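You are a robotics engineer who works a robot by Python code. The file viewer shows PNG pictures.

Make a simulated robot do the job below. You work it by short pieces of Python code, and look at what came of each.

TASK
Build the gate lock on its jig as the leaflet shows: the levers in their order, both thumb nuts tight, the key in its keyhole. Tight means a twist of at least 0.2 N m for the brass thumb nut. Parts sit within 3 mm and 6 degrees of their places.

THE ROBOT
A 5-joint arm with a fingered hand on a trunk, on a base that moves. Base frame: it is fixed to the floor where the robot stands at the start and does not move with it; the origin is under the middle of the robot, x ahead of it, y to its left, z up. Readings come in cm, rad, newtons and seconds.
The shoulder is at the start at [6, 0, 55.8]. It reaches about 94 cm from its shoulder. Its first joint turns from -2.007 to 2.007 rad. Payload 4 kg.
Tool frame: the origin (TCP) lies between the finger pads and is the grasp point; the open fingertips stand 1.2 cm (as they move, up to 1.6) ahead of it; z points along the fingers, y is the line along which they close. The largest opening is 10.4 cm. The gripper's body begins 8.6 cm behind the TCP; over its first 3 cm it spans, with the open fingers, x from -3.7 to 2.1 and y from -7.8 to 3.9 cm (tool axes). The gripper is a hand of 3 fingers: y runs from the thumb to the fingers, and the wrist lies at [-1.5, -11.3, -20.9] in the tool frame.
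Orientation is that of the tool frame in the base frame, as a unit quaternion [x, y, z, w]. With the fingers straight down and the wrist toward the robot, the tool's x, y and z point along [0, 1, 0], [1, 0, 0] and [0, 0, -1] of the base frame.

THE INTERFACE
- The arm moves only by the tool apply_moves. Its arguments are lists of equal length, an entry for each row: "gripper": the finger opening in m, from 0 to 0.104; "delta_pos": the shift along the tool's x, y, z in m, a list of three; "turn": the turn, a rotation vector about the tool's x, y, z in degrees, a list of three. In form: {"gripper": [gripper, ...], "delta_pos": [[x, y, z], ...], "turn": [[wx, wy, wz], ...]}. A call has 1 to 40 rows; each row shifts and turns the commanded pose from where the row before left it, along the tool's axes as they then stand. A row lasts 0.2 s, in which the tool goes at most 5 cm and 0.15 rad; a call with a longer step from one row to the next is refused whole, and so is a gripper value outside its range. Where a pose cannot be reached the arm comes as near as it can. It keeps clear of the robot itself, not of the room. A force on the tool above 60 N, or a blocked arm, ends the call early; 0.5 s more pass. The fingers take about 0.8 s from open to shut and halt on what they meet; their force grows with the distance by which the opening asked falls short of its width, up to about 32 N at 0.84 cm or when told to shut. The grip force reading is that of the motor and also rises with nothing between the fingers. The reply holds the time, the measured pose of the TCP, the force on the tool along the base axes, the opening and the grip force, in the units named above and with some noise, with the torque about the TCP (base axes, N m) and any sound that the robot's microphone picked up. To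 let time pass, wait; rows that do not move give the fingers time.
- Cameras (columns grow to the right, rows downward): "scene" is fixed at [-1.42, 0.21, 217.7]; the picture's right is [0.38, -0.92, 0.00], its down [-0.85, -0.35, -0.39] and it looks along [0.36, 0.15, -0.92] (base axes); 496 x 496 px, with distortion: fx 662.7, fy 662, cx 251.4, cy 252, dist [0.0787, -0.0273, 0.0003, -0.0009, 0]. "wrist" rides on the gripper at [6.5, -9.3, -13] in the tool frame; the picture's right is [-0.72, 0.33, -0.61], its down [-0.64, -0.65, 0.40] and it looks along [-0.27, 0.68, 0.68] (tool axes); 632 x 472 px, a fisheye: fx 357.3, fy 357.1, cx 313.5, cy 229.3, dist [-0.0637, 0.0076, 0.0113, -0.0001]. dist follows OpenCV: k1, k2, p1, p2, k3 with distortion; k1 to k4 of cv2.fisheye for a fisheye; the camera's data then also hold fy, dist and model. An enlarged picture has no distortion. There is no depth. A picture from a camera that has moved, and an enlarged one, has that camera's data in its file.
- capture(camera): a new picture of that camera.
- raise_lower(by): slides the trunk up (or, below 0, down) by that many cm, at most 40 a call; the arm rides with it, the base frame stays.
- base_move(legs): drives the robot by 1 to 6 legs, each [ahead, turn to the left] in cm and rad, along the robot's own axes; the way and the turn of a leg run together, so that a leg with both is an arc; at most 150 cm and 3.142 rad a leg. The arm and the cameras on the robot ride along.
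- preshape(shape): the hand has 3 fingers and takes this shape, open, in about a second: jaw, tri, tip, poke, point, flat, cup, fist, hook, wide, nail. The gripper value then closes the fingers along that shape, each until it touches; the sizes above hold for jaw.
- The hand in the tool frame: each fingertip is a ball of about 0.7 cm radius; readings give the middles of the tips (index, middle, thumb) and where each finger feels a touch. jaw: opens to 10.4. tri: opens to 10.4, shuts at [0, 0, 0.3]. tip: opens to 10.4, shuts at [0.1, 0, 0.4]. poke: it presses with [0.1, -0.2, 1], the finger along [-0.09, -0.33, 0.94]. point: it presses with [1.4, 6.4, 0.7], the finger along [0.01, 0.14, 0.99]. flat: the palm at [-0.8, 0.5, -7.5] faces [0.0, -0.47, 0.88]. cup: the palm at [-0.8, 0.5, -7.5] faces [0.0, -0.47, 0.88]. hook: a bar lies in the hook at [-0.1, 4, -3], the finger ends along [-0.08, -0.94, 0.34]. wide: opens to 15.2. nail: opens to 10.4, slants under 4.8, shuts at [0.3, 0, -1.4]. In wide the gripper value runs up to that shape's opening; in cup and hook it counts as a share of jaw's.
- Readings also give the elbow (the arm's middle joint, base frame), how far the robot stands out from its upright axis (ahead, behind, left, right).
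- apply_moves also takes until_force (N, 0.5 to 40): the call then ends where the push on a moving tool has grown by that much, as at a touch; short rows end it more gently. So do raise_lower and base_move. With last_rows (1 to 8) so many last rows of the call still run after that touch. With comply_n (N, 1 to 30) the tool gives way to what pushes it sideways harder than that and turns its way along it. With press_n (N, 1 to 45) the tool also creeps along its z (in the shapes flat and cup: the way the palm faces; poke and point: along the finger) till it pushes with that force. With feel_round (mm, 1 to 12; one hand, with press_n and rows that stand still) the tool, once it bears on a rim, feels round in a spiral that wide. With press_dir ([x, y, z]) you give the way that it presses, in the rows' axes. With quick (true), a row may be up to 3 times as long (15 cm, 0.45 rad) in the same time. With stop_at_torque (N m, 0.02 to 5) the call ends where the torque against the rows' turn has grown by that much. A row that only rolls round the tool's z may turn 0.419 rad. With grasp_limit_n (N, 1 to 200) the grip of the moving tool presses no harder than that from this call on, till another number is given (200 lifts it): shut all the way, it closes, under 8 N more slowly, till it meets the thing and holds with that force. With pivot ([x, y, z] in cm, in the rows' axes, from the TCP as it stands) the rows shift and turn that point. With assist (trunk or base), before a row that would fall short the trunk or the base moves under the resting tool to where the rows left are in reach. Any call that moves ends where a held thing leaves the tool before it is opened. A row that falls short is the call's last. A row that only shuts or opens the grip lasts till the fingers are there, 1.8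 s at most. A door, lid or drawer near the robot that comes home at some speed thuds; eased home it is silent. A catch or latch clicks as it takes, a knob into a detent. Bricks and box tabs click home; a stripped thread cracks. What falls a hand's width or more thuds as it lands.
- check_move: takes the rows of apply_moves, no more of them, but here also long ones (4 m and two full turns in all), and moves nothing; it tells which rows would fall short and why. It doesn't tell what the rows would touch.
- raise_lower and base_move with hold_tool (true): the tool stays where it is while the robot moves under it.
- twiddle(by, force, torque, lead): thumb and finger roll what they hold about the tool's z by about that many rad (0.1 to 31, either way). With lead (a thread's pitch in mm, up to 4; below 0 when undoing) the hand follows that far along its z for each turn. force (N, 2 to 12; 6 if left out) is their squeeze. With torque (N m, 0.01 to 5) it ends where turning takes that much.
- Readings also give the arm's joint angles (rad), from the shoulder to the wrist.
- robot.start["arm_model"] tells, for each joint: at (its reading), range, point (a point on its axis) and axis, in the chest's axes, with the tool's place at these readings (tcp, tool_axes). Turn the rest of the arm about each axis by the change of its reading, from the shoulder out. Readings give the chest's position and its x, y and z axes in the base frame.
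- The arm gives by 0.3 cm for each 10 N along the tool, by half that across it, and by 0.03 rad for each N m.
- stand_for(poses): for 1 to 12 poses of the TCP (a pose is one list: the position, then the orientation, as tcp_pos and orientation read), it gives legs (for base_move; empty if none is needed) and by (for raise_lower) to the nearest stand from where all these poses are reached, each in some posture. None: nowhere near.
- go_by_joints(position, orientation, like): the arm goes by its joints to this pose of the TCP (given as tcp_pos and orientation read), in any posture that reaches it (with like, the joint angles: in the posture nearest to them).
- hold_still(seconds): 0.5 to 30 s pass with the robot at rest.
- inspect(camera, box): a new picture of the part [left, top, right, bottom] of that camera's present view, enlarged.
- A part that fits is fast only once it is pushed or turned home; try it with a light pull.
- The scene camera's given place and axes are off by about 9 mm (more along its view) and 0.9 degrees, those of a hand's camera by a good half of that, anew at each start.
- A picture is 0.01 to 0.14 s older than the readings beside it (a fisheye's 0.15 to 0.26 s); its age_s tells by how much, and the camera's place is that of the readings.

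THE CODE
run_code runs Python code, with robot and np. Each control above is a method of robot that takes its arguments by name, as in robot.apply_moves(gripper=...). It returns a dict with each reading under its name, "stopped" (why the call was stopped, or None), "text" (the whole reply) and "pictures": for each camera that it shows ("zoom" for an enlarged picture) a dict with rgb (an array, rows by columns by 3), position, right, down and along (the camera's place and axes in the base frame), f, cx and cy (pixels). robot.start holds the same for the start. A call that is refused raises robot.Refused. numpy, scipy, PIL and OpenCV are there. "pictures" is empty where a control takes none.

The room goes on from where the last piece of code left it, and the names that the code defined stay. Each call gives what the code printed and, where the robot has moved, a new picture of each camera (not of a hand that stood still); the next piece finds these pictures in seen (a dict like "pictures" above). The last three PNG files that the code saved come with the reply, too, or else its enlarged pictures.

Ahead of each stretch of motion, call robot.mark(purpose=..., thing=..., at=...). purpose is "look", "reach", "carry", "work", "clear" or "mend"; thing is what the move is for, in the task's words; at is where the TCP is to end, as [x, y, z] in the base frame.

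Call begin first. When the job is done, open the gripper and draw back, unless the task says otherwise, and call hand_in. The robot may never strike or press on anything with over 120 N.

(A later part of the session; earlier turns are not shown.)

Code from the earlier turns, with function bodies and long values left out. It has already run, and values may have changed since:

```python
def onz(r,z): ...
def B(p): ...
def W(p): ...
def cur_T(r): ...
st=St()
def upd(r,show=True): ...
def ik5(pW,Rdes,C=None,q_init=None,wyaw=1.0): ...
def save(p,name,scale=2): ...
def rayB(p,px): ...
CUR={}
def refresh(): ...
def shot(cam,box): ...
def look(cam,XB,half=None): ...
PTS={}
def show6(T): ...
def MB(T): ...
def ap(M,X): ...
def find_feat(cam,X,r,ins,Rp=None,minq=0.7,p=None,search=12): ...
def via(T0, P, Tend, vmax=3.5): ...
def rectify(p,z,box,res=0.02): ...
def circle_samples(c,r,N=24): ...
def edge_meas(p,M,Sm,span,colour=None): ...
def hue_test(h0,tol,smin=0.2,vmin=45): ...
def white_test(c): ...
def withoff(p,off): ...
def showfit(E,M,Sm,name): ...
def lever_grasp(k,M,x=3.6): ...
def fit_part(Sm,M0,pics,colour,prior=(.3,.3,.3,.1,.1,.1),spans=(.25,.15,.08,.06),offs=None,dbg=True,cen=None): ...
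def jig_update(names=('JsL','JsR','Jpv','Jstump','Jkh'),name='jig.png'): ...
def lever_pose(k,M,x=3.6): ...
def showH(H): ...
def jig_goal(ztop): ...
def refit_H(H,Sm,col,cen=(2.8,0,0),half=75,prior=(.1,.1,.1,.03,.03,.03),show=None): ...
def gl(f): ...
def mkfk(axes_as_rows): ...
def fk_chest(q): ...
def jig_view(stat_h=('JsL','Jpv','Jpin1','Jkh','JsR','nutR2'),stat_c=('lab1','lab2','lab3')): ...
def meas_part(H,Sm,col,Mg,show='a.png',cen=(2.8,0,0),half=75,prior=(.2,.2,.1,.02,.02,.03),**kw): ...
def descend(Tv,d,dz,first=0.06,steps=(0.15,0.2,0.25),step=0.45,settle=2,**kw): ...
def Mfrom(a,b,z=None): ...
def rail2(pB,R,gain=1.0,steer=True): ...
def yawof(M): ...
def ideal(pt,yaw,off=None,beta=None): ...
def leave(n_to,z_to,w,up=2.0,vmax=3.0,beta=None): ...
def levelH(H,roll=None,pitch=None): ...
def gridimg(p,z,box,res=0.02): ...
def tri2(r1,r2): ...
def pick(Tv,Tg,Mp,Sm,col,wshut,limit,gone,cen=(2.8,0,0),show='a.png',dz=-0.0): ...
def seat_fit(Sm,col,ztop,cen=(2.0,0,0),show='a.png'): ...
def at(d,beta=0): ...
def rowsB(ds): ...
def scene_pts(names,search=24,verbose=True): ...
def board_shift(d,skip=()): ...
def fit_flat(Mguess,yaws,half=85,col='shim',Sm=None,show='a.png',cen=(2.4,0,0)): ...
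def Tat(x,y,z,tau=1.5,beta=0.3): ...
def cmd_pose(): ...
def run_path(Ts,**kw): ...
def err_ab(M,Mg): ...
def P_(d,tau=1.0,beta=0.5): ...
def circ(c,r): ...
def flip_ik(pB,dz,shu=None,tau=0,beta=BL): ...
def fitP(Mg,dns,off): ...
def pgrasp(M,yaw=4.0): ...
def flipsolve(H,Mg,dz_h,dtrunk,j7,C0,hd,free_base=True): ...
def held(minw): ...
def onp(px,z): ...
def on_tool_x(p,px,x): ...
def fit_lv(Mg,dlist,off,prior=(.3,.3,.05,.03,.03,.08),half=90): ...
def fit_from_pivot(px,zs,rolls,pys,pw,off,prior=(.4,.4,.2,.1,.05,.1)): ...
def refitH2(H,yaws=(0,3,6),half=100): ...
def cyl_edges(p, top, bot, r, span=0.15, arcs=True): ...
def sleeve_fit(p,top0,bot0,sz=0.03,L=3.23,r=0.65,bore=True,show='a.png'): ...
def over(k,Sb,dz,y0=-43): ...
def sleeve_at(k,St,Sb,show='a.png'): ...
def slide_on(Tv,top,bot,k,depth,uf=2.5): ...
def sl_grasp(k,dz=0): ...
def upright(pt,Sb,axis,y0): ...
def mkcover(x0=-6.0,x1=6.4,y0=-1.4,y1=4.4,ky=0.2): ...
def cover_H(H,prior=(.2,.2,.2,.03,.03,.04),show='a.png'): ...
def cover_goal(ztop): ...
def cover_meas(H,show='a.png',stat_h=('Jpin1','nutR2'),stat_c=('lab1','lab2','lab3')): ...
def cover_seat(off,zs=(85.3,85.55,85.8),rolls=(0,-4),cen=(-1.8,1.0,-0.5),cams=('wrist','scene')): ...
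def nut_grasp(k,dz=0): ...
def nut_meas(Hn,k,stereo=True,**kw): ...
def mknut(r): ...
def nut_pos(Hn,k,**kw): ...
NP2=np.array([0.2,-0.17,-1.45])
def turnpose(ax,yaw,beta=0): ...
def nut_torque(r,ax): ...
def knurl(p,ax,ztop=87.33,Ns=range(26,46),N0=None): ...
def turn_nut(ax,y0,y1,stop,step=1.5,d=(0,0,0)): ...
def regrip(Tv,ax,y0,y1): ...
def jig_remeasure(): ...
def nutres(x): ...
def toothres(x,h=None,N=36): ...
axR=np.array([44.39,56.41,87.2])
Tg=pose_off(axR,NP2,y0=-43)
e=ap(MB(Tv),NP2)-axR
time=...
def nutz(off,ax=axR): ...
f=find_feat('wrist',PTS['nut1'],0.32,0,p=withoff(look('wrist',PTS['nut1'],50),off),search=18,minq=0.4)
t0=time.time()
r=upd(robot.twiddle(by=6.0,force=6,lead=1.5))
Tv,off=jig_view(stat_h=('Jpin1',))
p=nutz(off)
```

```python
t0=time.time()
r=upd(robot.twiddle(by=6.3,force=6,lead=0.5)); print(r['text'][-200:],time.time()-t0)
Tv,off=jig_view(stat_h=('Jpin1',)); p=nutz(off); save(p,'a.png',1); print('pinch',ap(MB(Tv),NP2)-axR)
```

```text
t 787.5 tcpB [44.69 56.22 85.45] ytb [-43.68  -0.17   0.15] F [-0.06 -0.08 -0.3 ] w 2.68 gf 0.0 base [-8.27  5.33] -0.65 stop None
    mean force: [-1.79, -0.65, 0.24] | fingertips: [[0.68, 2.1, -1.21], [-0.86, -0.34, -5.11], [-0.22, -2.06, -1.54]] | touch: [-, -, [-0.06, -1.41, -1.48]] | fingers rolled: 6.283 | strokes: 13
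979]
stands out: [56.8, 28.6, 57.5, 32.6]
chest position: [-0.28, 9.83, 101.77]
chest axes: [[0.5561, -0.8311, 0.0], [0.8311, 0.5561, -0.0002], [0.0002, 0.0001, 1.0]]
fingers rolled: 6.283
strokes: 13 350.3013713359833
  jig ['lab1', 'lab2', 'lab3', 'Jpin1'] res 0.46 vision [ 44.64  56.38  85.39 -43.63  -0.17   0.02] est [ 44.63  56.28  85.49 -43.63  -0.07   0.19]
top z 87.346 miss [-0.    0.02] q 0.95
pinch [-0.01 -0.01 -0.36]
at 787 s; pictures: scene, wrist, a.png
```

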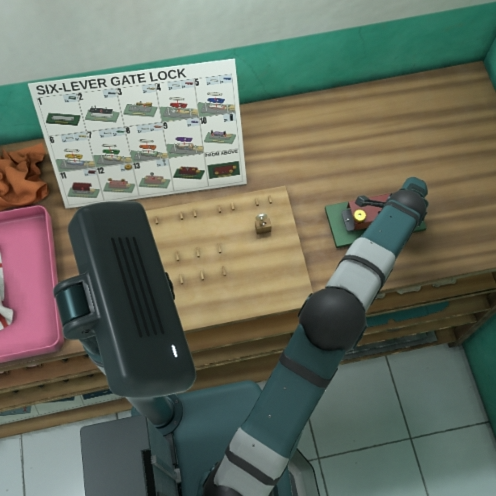

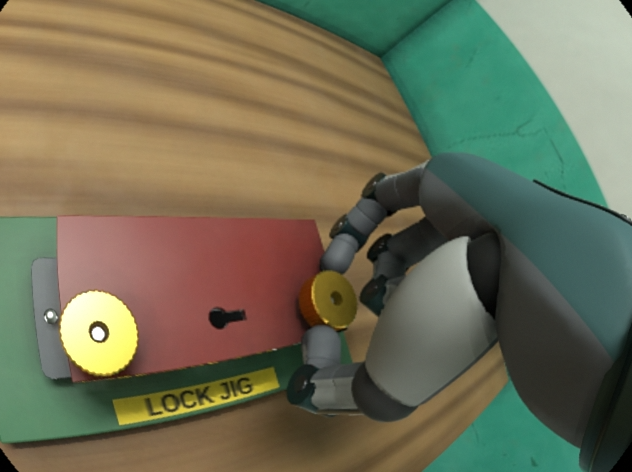

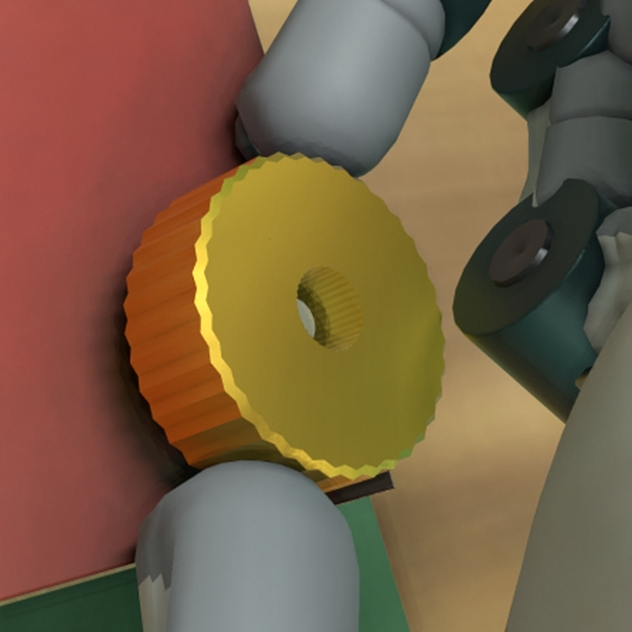

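```python
axL=np.array([34.86,56.24,86.85])
for r in st.log[-60:]:
    if 480<r['time']<650: print(r['time'],B(np.array(r['tcp_pos'])).round(2),'yaw',show6(cur_T(r))[3].round(1),'F',B(np.array(r.get('mean force',r['contact_force']))).round(1),'Tq',nut_torque(r,axL),r['grip_width'],r['grasp_force'],r['fingertips'][0],r['fingertips'][2],r.get('fingers rolled'),r.get('stopped'))
axT=np.array([44.37,56.41,86.85])
for y in (-25,-31,-37,-43.8,-50,-56,-62,-68,-75): print(y,show6(turnpose(axT,y)))
print(knurl(p,axT,ztop=87.34,N0=36))
```

```text
480.7 [39.78 58.03 85.55] yaw 0.3 F [-0.6  0.3 -0.1] Tq [-0.08 -0.    0.04] 4.19 19.5 [0.61, 2.69, 0.41] [0.11, -3.47, 0.24] None stopped in row 9: the force on the tool changed by as much as was asked; the commanded pose now lies on the row's line, as far along as the tool got
491.2 [37.42 52.32 89.04] yaw 5.1 F [ 0.2 -0.8  0.1] Tq [-0.   -0.02 -0.  ] 7.6 0.0 [0.58, 4.43, 0.38] [-0.06, -4.5, 0.29] None None
492.1 [37.44 52.32 89.04] yaw 5.1 F [-0.6 -0.8 -0.4] Tq [ 0.06  0.   -0.04] 9.75 0.1 [-0.01, 5.76, 0.23] [-0.02, -5.86, 0.18] None None
493.8 [26.03 52.52 89.05] yaw 5.1 F [-0.4 -0.1  0.6] Tq [-0.02  0.06 -0.01] 10.41 0.1 [-0.01, 5.76, 0.23] [-0.02, -5.86, 0.18] None None
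495.8 [26.3  52.29 80.88] yaw 5.0 F [-0.1  0.3 -0.1] Tq [-0.01 -0.01 -0.03] 3.75 0.0 [0.23, 2.56, -1.29] [0.07, -2.55, -1.44] None None
497.0 [26.29 52.25 79.38] yaw 5.1 F [ 0.2 -0.2 -0.3] Tq [ 0.01 -0.05  0.04] 3.78 0.0 [0.22, 2.62, -1.42] [0.07, -2.55, -1.44] None None
499.1 [26.29 52.26 79.43] yaw 5.1 F [-0.   0.1  0.1] Tq [-0.02  0.03 -0.03] 2.02 4.9 [0.3, 1.41, -1.42] [0.2, -2.16, -1.51] None None
501.9 [34.8  56.22 87.38] yaw -4.7 F [ 0.3  0.1 -0.7] Tq [ 0.01 -0.03  0.  ] 2.02 5.2 [0.24, 1.43, -1.25] [0.2, -2.16, -1.51] None None
503.5 [34.73 56.44 86.93] yaw -4.7 F [ 0.  -0.  -0.6] Tq [-0.01 -0.04 -0.02] 2.02 4.9 [0.24, 1.43, -1.25] [0.2, -2.16, -1.51] None None
505.7 [34.85 56.41 86.21] yaw -4.7 F [ 1.  -1.7  1. ] Tq [-0.01  0.02  0.01] 1.51 4.5 [0.44, 1.2, -1.41] [0.28, -1.92, -1.48] None stopped in row 9: the force on the tool changed by as much as was asked; the commanded pose now lies on the row's line, as far along as the tool got
506.2 [34.83 56.41 86.21] yaw -4.7 F [ 1.2 -1.5  0.8] Tq [-0.04  0.    0.01] 1.51 5.3 [0.44, 1.2, -1.41] [0.28, -1.92, -1.48] None None
507.4 [34.8  56.54 85.88] yaw -4.7 F [0.3 0.8 0. ] Tq [-0.02  0.01  0.01] 3.11 0.1 [0.18, 2.24, -1.34] [0.23, -2.37, -1.45] None None
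538.0 [34.85 56.47 85.77] yaw -4.7 F [ 0.3 -1.1  0.1] Tq [-0.01  0.03 -0.01] 2.63 0.0 [0.69, 2.12, -1.31] [-0.27, -2.1, -1.52] 6.248 None
574.3 [34.77 56.42 85.67] yaw -4.7 F [ 0.1 -0.5 -0. ] Tq [0.01 0.04 0.02] 2.14 2.9 [0.32, 1.73, -1.42] [0.22, -1.94, -1.53] None None
591.0 [34.77 56.42 85.62] yaw -4.7 F [ 0.4 -0.3  0. ] Tq [ 0.02  0.01 -0.  ] 2.9 0.0 [0.2, 2.24, -1.41] [0.18, -2.23, -1.5] 4.049 it turns too hard, or the strokes slip, at about 0.16 N m
627.8 [34.23 56.4  85.62] yaw -2.3 F [-0.4 -1.1 -0.7] Tq [-0.02 -0.03 -0.02] 4.3 0.1 [0.1, 2.85, -1.44] [0.14, -3.08, -1.59] 1.082 it turns too hard, or the strokes slip, at about 0.07 N m
628.3 [34.22 56.38 85.62] yaw -2.3 F [ 0.1 -0.1  0.4] Tq [-0.04  0.   -0.01] 4.3 0.1 [0.1, 2.85, -1.44] [0.14, -3.08, -1.59] None None
629.7 [34.96 56.47 85.66] yaw 7.9 F [ 0.1  0.2 -0.2] Tq [-0.   -0.02 -0.02] 3.44 0.1 [0.18, 2.38, -1.44] [0.11, -2.53, -1.44] None None
631.2 [34.97 56.43 85.65] yaw 7.9 F [0.3 0.1 0.1] Tq [0.05 0.06 0.04] 1.83 24.0 [0.3, 1.54, -1.36] [0.1, -1.78, -1.53] None None
635.0 [34.63 56.4  85.6 ] yaw -7.5 F [-10.8  -1.3   0.2] Tq [-0.01 -0.03  0.22] 1.73 23.9 [0.3, 1.54, -1.36] [0.38, -1.8, -1.5] None None
635.5 [34.58 56.41 85.63] yaw -7.5 F [-11.1  -1.4  -0.3] Tq [ 0.01 -0.    0.17] 1.72 23.8 [0.3, 1.54, -1.36] [0.3, -1.72, -1.5] None None
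637.3 [34.07 56.39 85.56] yaw -18.4 F [-5.4  2.2  0.2] Tq [ 0.04 -0.04  0.23] 1.71 23.7 [0.35, 1.62, -1.36] [0.07, -1.7, -1.54] None None
637.8 [34.06 56.39 85.56] yaw -18.5 F [-5.2  2.3 -0.2] Tq [ 0.05 -0.01  0.21] 1.7 24.1 [0.35, 1.62, -1.36] [0.07, -1.7, -1.54] None None
640.1 [35.34 56.44 85.67] yaw 7.0 F [-0.1  0.2  0.2] Tq [-0.01  0.01  0.  ] 3.44 0.1 [0.15, 2.44, -1.42] [0.07, -2.49, -1.54] None None
641.8 [35.4  56.56 85.59] yaw 6.6 F [1.4 0.1 0.4] Tq [ 0.04  0.01 -0.16] 1.73 24.3 [0.74, 1.56, -1.4] [0.26, -1.84, -1.58] None None
644.4 [34.71 56.21 85.63] yaw -8.8 F [12.7 -4.1 -0.4] Tq [-0.    0.01  0.25] 1.74 23.3 [0.54, 1.67, -1.39] [0.03, -1.79, -1.53] None None
645.0 [34.72 56.21 85.62] yaw -8.8 F [12.7 -3.3  0.2] Tq [ 0.01 -0.01  0.3 ] 1.74 24.2 [0.54, 1.67, -1.39] [0.03, -1.79, -1.53] None None
645.5 [34.73 56.21 85.62] yaw -8.8 F [12.3 -2.9  0.3] Tq [-0.01  0.05  0.29] 1.74 24.1 [0.54, 1.67, -1.39] [0.2, -1.78, -1.47] None None
646.0 [34.78 56.38 85.51] yaw -8.6 F [ 2.1 -0.8  0.2] Tq [ 0.01 -0.08  0.11] 1.58 23.8 [0.66, 1.34, -1.4] [0.83, -1.78, -1.5] None None
646.5 [34.76 56.54 85.65] yaw -8.6 F [-11.1   3.5   0.1] Tq [ 0.   -0.07  0.  ] 1.38 23.4 [0.5, 1.29, -1.38] [1.19, -1.66, -1.48] None None
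647.0 [34.73 56.44 85.7 ] yaw -8.6 F [-19.7   4.1   0.4] Tq [-0.04 -0.09  0.04] 1.4 23.8 [0.36, 1.34, -1.31] [1.08, -1.6, -1.56] None None
648.7 [34.85 56.43 85.63] yaw -8.4 F [-7.6  0.4  0.6] Tq [-0.01  0.08  0.03] 3.97 0.1 [0.11, 2.56, -1.39] [0.13, -2.77, -1.48] None None
-25 [ 44.94  56.33  85.49 -25.   -13.99   0.  ]
-31 [ 44.83  56.33  85.45 -31.    -9.31   0.  ]
-37 [ 44.73  56.35  85.42 -37.    -4.88   0.  ]
-43.8 [ 44.63  56.39  85.4  -43.8    0.01   0.  ]
-50 [ 44.56  56.45  85.39 -50.     4.49   0.  ]
-56 [ 44.5   56.53  85.39 -56.     8.96   0.  ]
-62 [ 44.45  56.62  85.39 -62.    13.71   0.  ]
-68 [ 44.42  56.73  85.41 -68.    18.9    0.  ]
-75 [ 44.42  56.89  85.46 -75.    25.88   0.  ]
(36, 0.22, 514)
at 787 s; pictures: none, as the robot has not moved
```

```python
t0=time.time()
r=upd(robot.twiddle(by=2.5,force=6,lead=0.1)); print(r['text'][-200:],time.time()-t0,r['stopped'])
Tv,off=jig_view(stat_h=('Jpin1',)); p=nutz(off); save(p,'a.png',1); print('pinch',ap(MB(Tv),NP2)-axR,knurl(p,axT,ztop=87.34,N0=36))
```

```text
t 806.1 tcpB [44.59 56.3  85.6 ] ytb [-43.68  -0.17   0.15] F [-0.46  0.56  0.  ] w 2.42 gf 0.0 base [-8.27  5.33] -0.64 stop None
    mean force: [-1.05, -0.09, 0.07] | fingertips: [[1.0, 1.85, -1.35], [-0.95, -0.43, -5.02], [-0.58, -2.06, -1.47]] | fingers rolled: 2.443 | strokes: 8
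-0.979]
stands out: [56.8, 28.6, 57.8, 32.6]
chest position: [-0.28, 9.83, 101.77]
chest axes: [[0.5562, -0.831, 0.0], [0.831, 0.5562, -0.0002], [0.0002, 0.0001, 1.0]]
fingers rolled: 2.443
strokes: 8 214.66662073135376 None
  jig ['lab1', 'lab2', 'lab3'] res 0.23 vision [ 44.61  56.43  85.54 -43.65   0.02   0.13] est [ 44.64  56.31  85.67 -43.62  -0.07   0.13]
top z 87.353 miss [-0.    0.02] q 0.9
pinch [-0.04  0.04 -0.21] (36, 1.17, 549)
at 806 s; pictures: scene, wrist, a.png
```

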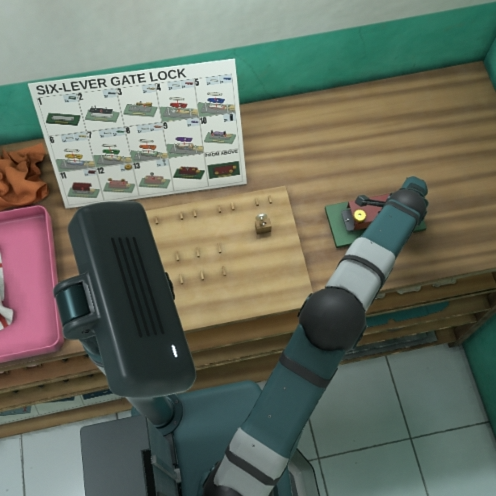

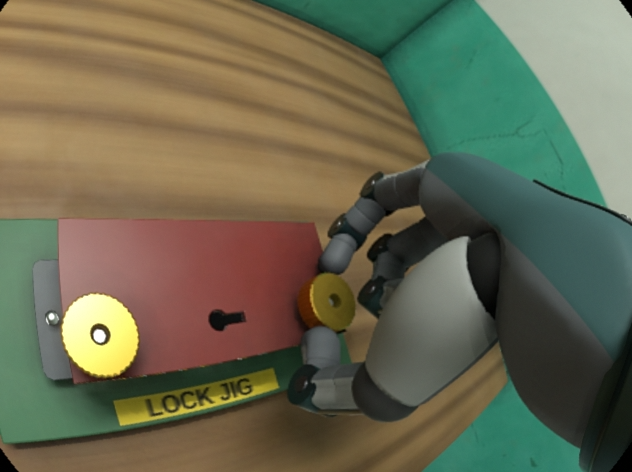

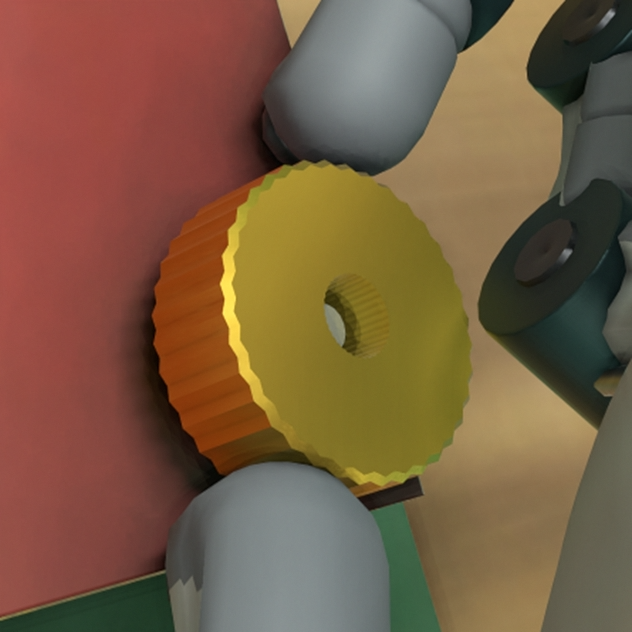

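```python
axT=np.array([44.37,56.42,86.88])
y0,y1=-43.7,-31
robot.mark(purpose='work',thing='second thumb nut',at=turnpose(axT,y1)[:3,3].tolist())
n_=int(np.ceil(abs(y1-y0)/3.5)); q,Ta=ik5(Tv[:3,3],Tv[:3,:3]); Ta[:3,3]=Tv[:3,3]
e=Ta[:3,3]-turnpose(axT,y0)[:3,3]; Ts=[Ta,Ta]
for i,y in enumerate(np.linspace(y0,y1,n_+1)[1:]):
    T=turnpose(axT,y); T[:3,3]+=e*(1-(i+1)/n_); Ts.append(T)
r=run_path(Ts,grip=0.034,settle=3,check=False)
Tv,off=jig_view(stat_h=('Jpin1',)); p=nutz(off); save(p,'a.png',1)
tips=ap(MB(Tv),np.array(r['fingertips'])); print('pinch',ap(MB(Tv),NP2)-axT,'tips',tips[[0,2]]-axT,r['fingertips'],r.get('touch'))
```

```text
t 807.9 tcpB [44.87 56.12 85.61] ytb [-31.27  -9.33   0.01] F [-0.56 -0.1   0.3 ] w 3.46 gf 0.1 base [-8.25  5.33] -0.66 stop None
    mean force: [0.35, -0.07, -0.14] | fingertips: [[0.17, 2.45, -1.37], [-0.85, -0.39, -4.73], [0.19, -2.53, -1.43]] | joints allow a turn about the tool's z of: [0.0, 0.0]
  jig ['lab1', 'lab2', 'lab3', 'Jpin1'] res 0.54 vision [ 44.87  56.18  85.51 -31.02  -9.36  -0.04] est [ 44.91  56.12  85.66 -31.11  -9.36  -0.02]
top z 87.337 miss [-0.01  0.02] q 1.0
pinch [ 0.04 -0.16  0.03] tips [[ 1.43  2.06 -0.04]
 [-1.16 -2.19  0.01]] [[0.17, 2.45, -1.37], [-0.85, -0.39, -4.73], [0.19, -2.53, -1.43]] None
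at 808 s; pictures: scene, wrist, a.png
```

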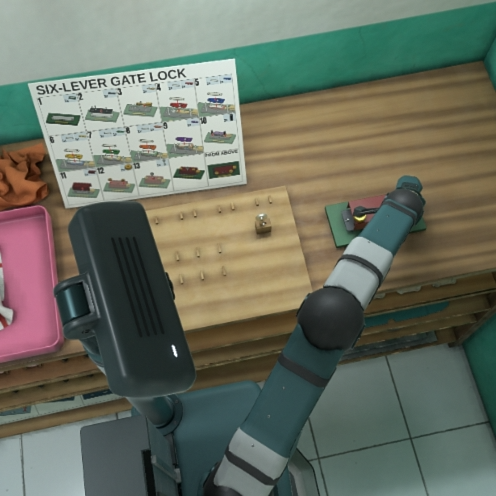

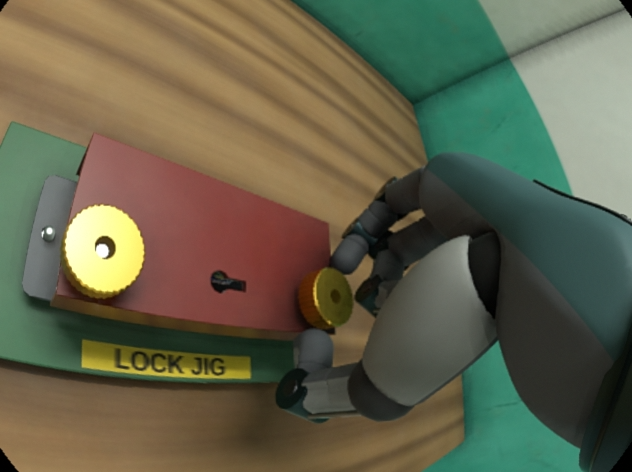

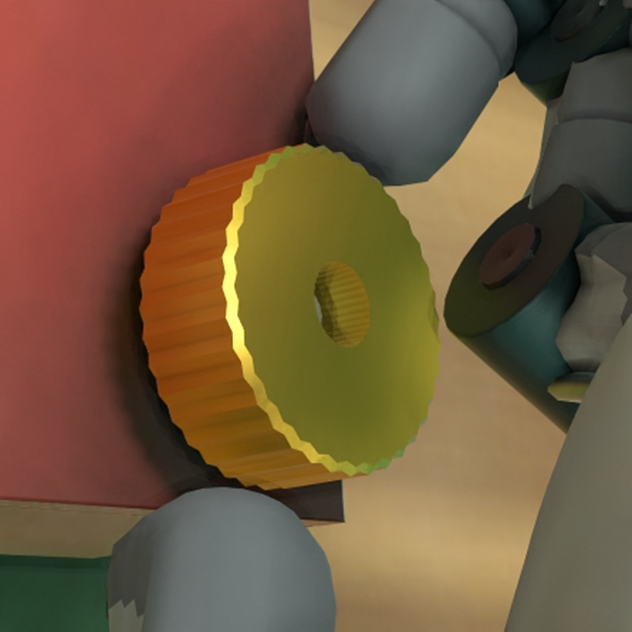

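```python
r=robot.apply_moves(gripper=[.034,0.0,0.0,0.0],delta_pos=[[-0.0014,0.0003,0.0003],[0,0,0],[0,0,0],[0,0,0]],turn=[[0,0,0]]*4,grasp_limit_n=24); st.grip=0.0; upd(r)
print('torque',nut_torque(r,axT))
Tv,off=jig_view(stat_h=('Jpin1',)); p=withoff(look('wrist',axT,60),off)
tips=ap(MB(Tv),np.array(r['fingertips'])); print('pinch',ap(MB(Tv),NP2)-axT,'tips',tips[[0,2]]-axT,knurl(p,axT,ztop=87.34,N0=36))
F=B(np.array(r.get('mean force',r['contact_force'])))
if np.linalg.norm(F)<6:
    Tv=turn_nut(axT,-31,-45,0.27); r=st.r
    tips=ap(MB(Tv),np.array(r['fingertips'])); print('pinch',ap(MB(Tv),NP2)-axT,'tips',tips[[0,2]]-axT)
```

```text
t 809.8 tcpB [45.14 55.97 85.56] ytb [-31.25  -9.34  -0.15] F [ 2.26 -3.25  1.2 ] w 1.85 gf 24.2 base [-8.23  5.29] -0.69 stop None
    mean force: [-0.02, -2.94, 0.21] | fingertips: [[0.31, 1.61, -1.35], [-0.88, -0.45, -5.53], [0.21, -1.77, -1.54]] | touch: [[0.47, 1.23, -1.39], -, [0.34, -1.34, -1.59]] | joints allow a turn about the tool's z of: [0.0, 0.0]
torque [ 0.04 -0.   -0.07]
  jig ['lab1', 'lab2', 'lab3', 'Jpin1'] res 0.57 vision [ 45.08  56.07  85.45 -31.25  -9.26  -0.12] est [ 45.13  56.    85.58 -31.29  -9.26  -0.04]
pinch [ 0.25 -0.28 -0.03] tips [[ 1.1   1.29 -0.14]
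 [-0.6  -1.63  0.06]] (36, 1.9, 674)
t 812.1 tcpB [44.76 56.05 85.6 ] ytb [-44.9    0.7    0.31] F [ 3.34 -3.62 -1.1 ] w 1.73 gf 24.1 base [-8.22  5.29] -0.67 stop None
    fingertips: [[0.5, 1.5, -1.38], [-0.96, -0.31, -5.85], [-0.01, -1.75, -1.49]] | touch: [[0.42, 1.18, -1.39], -, [0.05, -1.31, -1.53]] | joints allow a turn about the tool's z of: [0.0, 0.0]
torque [0.03 0.01 0.1 ] [ 0.04 -0.01  0.08] F [ 3.17 -3.6  -0.27] [[0.5, 1.5, -1.38], [-0.96, -0.31, -5.85], [-0.01, -1.75, -1.49]] [[0.46, 1.22, -1.34], None, [0.21, -1.3, -1.45]]
  jig ['lab1', 'lab2', 'lab3'] res 0.28 vision [ 44.78  56.15  85.47 -44.98   0.71   0.23] est [ 44.84  56.05  85.59 -45.05   0.75   0.2 ]
knurl (36, 1.06, 496) (36, 1.06, 496)
pinch [ 0.16 -0.26  0.05] tips [[ 1.13  1.14 -0.03]
 [-0.8  -1.52  0.09]]
at 813 s; pictures: scene, wrist, a.png
```

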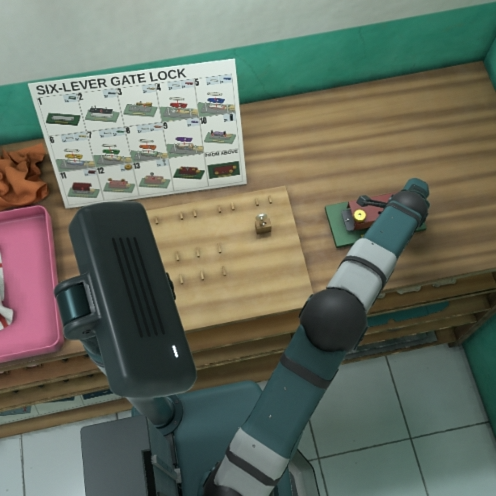

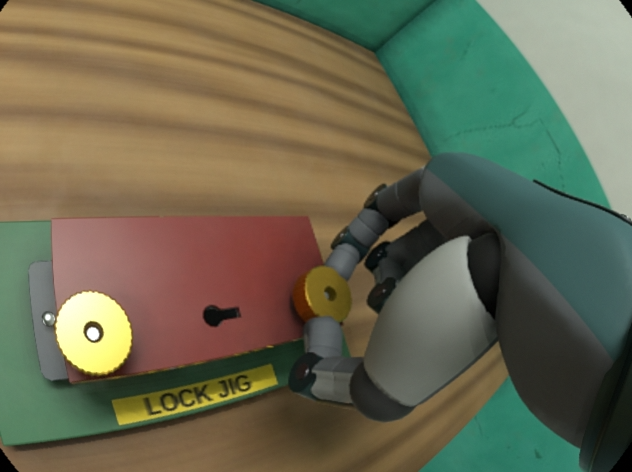

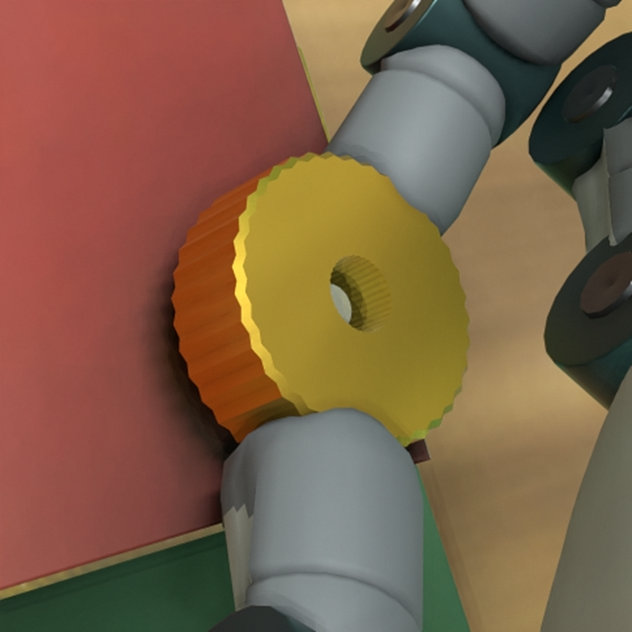

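```python
y0,y1=-45,-33
robot.mark(purpose='mend',thing='second thumb nut',at=turnpose(axT,y1)[:3,3].tolist())
n_=4; q,Ta=ik5(Tv[:3,3],Tv[:3,:3]); Ta[:3,3]=Tv[:3,3]
e=Ta[:3,3]-turnpose(axT,y0)[:3,3]; Ts=[Ta,Ta]
bias=W(np.array([-0.06,0.12,0]))
for i,y in enumerate(np.linspace(y0,y1,n_+1)[1:]):
    T=turnpose(axT,y); T[:3,3]+=e*(1-(i+1)/n_)+bias*(i+1)/n_; Ts.append(T)
r=run_path(Ts,grip=0.034,settle=3,check=False)
Tv,off=jig_view(stat_h=('Jpin1',)); p=nutz(off); save(p,'a.png',1)
tips=ap(MB(Tv),np.array(r['fingertips'])); print('pinch',ap(MB(Tv),NP2)-axT,'tips',tips[[0,2]]-axT,r['fingertips'],r.get('touch'),knurl(p,axT,ztop=87.34,N0=36))
print('axis in tool',ap(np.linalg.inv(MB(Tv)),axT))
```

```text
t 814.9 tcpB [44.85 56.4  85.69] ytb [-32.89  -7.79  -0.06] F [-0.2  -0.11  0.6 ] w 3.5 gf 0.1 base [-8.25  5.34] -0.66 stop None
    mean force: [-0.03, -0.14, -0.03] | fingertips: [[0.19, 2.53, -1.41], [-0.89, -0.39, -4.69], [0.19, -2.46, -1.5]] | joints allow a turn about the tool's z of: [0.0, 0.0]
  jig ['lab1', 'lab2', 'lab3', 'Jpin1'] res 0.48 vision [ 44.8   56.51  85.51 -32.9   -7.85  -0.05] est [ 44.81  56.52  85.6  -32.92  -7.73   0.08]
top z 87.321 miss [-0.01  0.02] q 0.975
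pinch [0.   0.16 0.04] tips [[ 1.48  2.42  0.01]
 [-1.24 -1.77  0.09]] [[0.19, 2.53, -1.41], [-0.89, -0.39, -4.69], [0.19, -2.46, -1.5]] None (36, 1.24, 705)
axis in tool [ 0.12 -0.3  -1.4 ]
at 815 s; pictures: scene, wrist, a.png
```

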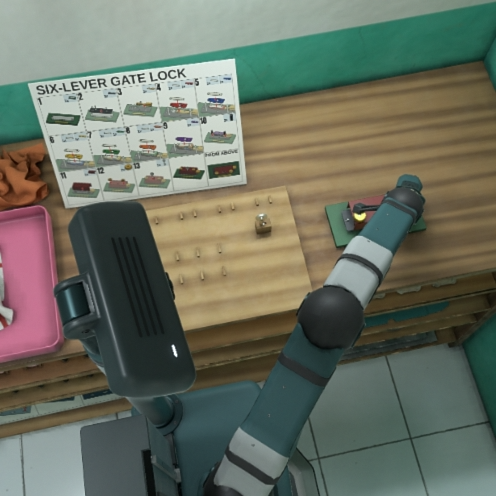

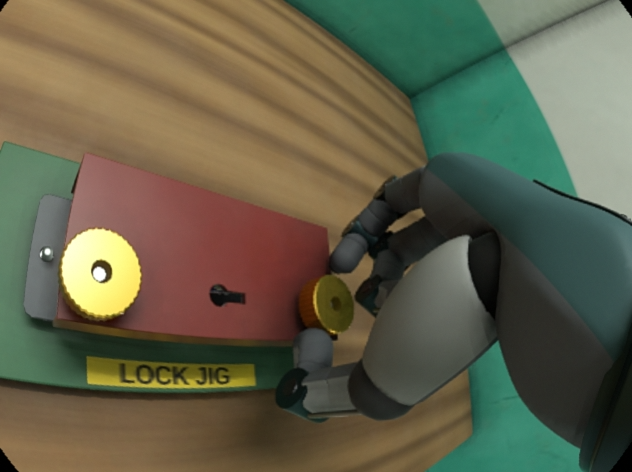

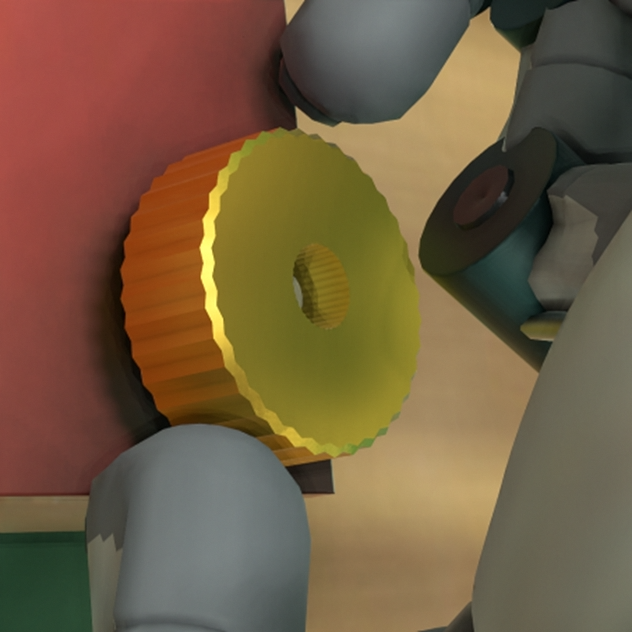

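```python
robot.mark(purpose='work',thing='second thumb nut',at=turnpose(axT,-55)[:3,3].tolist())
r=robot.apply_moves(gripper=[0.0,0.0,0.0],delta_pos=[[0,0,0]]*3,turn=[[0,0,0]]*3,grasp_limit_n=24); st.grip=0.0; upd(r)
print('torque',nut_torque(r,axT))
F=B(np.array(r.get('mean force',r['contact_force'])))
if np.linalg.norm(F)<7:
    Tv=turn_nut(axT,-33,-49,0.28,d=(0,-0.04,0)); r=st.r
    tips=ap(MB(Tv),np.array(r['fingertips'])); print('pinch',ap(MB(Tv),NP2)-axT,'tips',tips[[0,2]]-axT)
```

```text
t 817.0 tcpB [44.68 56.39 85.65] ytb [-33.22  -7.7    0.  ] F [-5.9  -5.42  1.8 ] w 1.7 gf 23.9 base [-8.36  5.15] -0.68 stop None
    mean force: [-1.92, -0.92, 0.47] | fingertips: [[0.91, 1.32, -1.38], [-0.88, -0.3, -5.68], [0.16, -1.93, -1.42]] | touch: [[0.67, 0.99, -1.38], -, [0.36, -1.38, -1.51]] | joints allow a turn about the tool's z of: [0.0, 0.0]
torque [ 0.05 -0.01  0.05]
t 818.8 tcpB [45.12 56.   85.78] ytb [-38.41  -4.13  -0.06] F [-2.76  2.87  0.7 ] w 0.01 gf 23.6 base [-8.22  5.27] -0.8 stop stopped in row 5: the held thing left the tool; the commanded pose is now the measured one
    fingertips: [[0.53, 0.0, -1.53], [-0.92, -0.13, -5.95], [0.34, -0.56, -1.81]] | joints allow a turn about the tool's z of: [0.0, 0.0] | stopped in row 5: the held thing left the tool; the commanded pose is now the measured one
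torque [-0.03  0.05 -0.08] [-0.05  0.03 -0.05] F [-3.25  1.9   0.62] [[0.53, 0.0, -1.53], [-0.93, -0.24, -5.77], [0.34, -0.56, -1.81]] None
  jig ['lab1', 'lab2'] res 0.09 vision [ 44.85  56.2   85.65 -38.34  -4.05   0.02] est [ 45.1   56.    85.74 -38.35  -4.14  -0.02]
knurl (26, -6.2, 153) (26, -0.75, 110)
pinch [ 0.13 -0.16  0.21] tips [[-0.02  0.18  0.26]
 [-0.24 -0.37  0.56]]
at 822 s; pictures: scene, wrist, a.png
```

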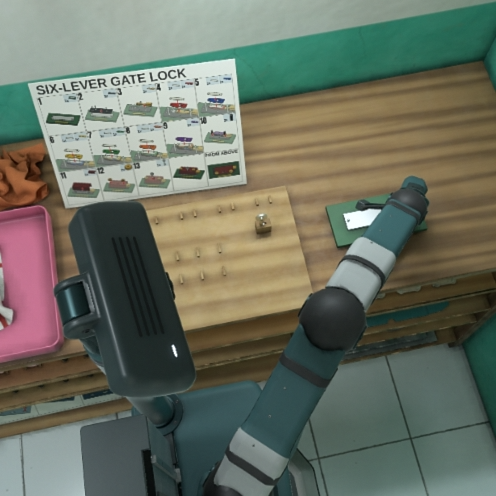

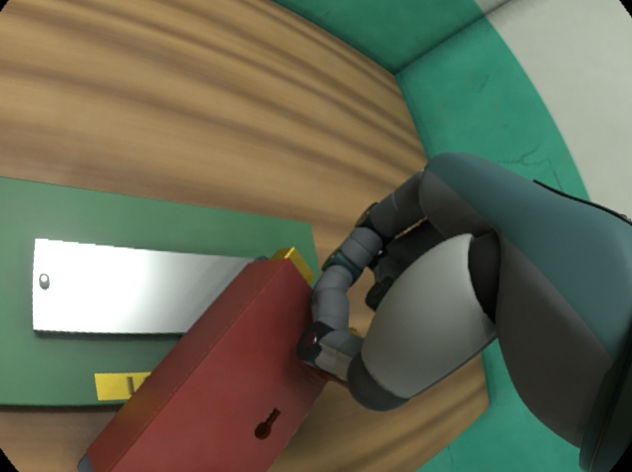

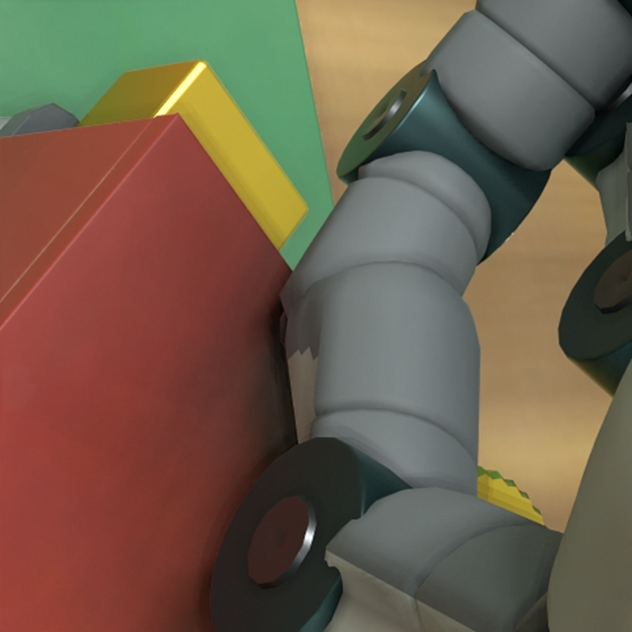

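```python
refresh()
save(CUR['wrist'],'a.png',2)
ps=look('scene',np.array([41,52,83.]),45); save(ps,'b.png',2)
pw=shot('wrist',[60,220,380,472]); save(pw,'c.png',2)
print(st.r['text'])
```

```text
time: 819.4
tcp_pos: [71.68, -5.55, 85.79]
orientation: [0.731, 0.682, -0.026, 0.025]
contact_force: [-0.3, 3.4, 1.7]
mean force: [-0.27, 3.75, 0.62]
torque: [-0.04, 0.05, -0.05]
grip_width: 0.01
grasp_force: 24.2
shape: nail
fingertips: [[0.53, 0.0, -1.53], [-0.93, -0.24, -5.77], [0.34, -0.56, -1.81]]
joint angles: [-0.82, 0.782, 0.0, 1.375, 0.0, 0.335, -0.119]
elbow: [29.43, 0.3, 123.45]
trunk travel left (down, up): [-53.1, 45.9]
robot x, y, heading: [-0.37, 9.78, -0.981]
stands out: [56.4, 28.6, 56.2, 32.6]
chest position: [-0.32, 9.76, 101.75]
chest axes: [[0.5543, -0.8323, 0.0003], [0.8323, 0.5543, -0.0004], [0.0001, 0.0005, 1.0]]
at 825 s; pictures: a.png, b.png, c.png
```

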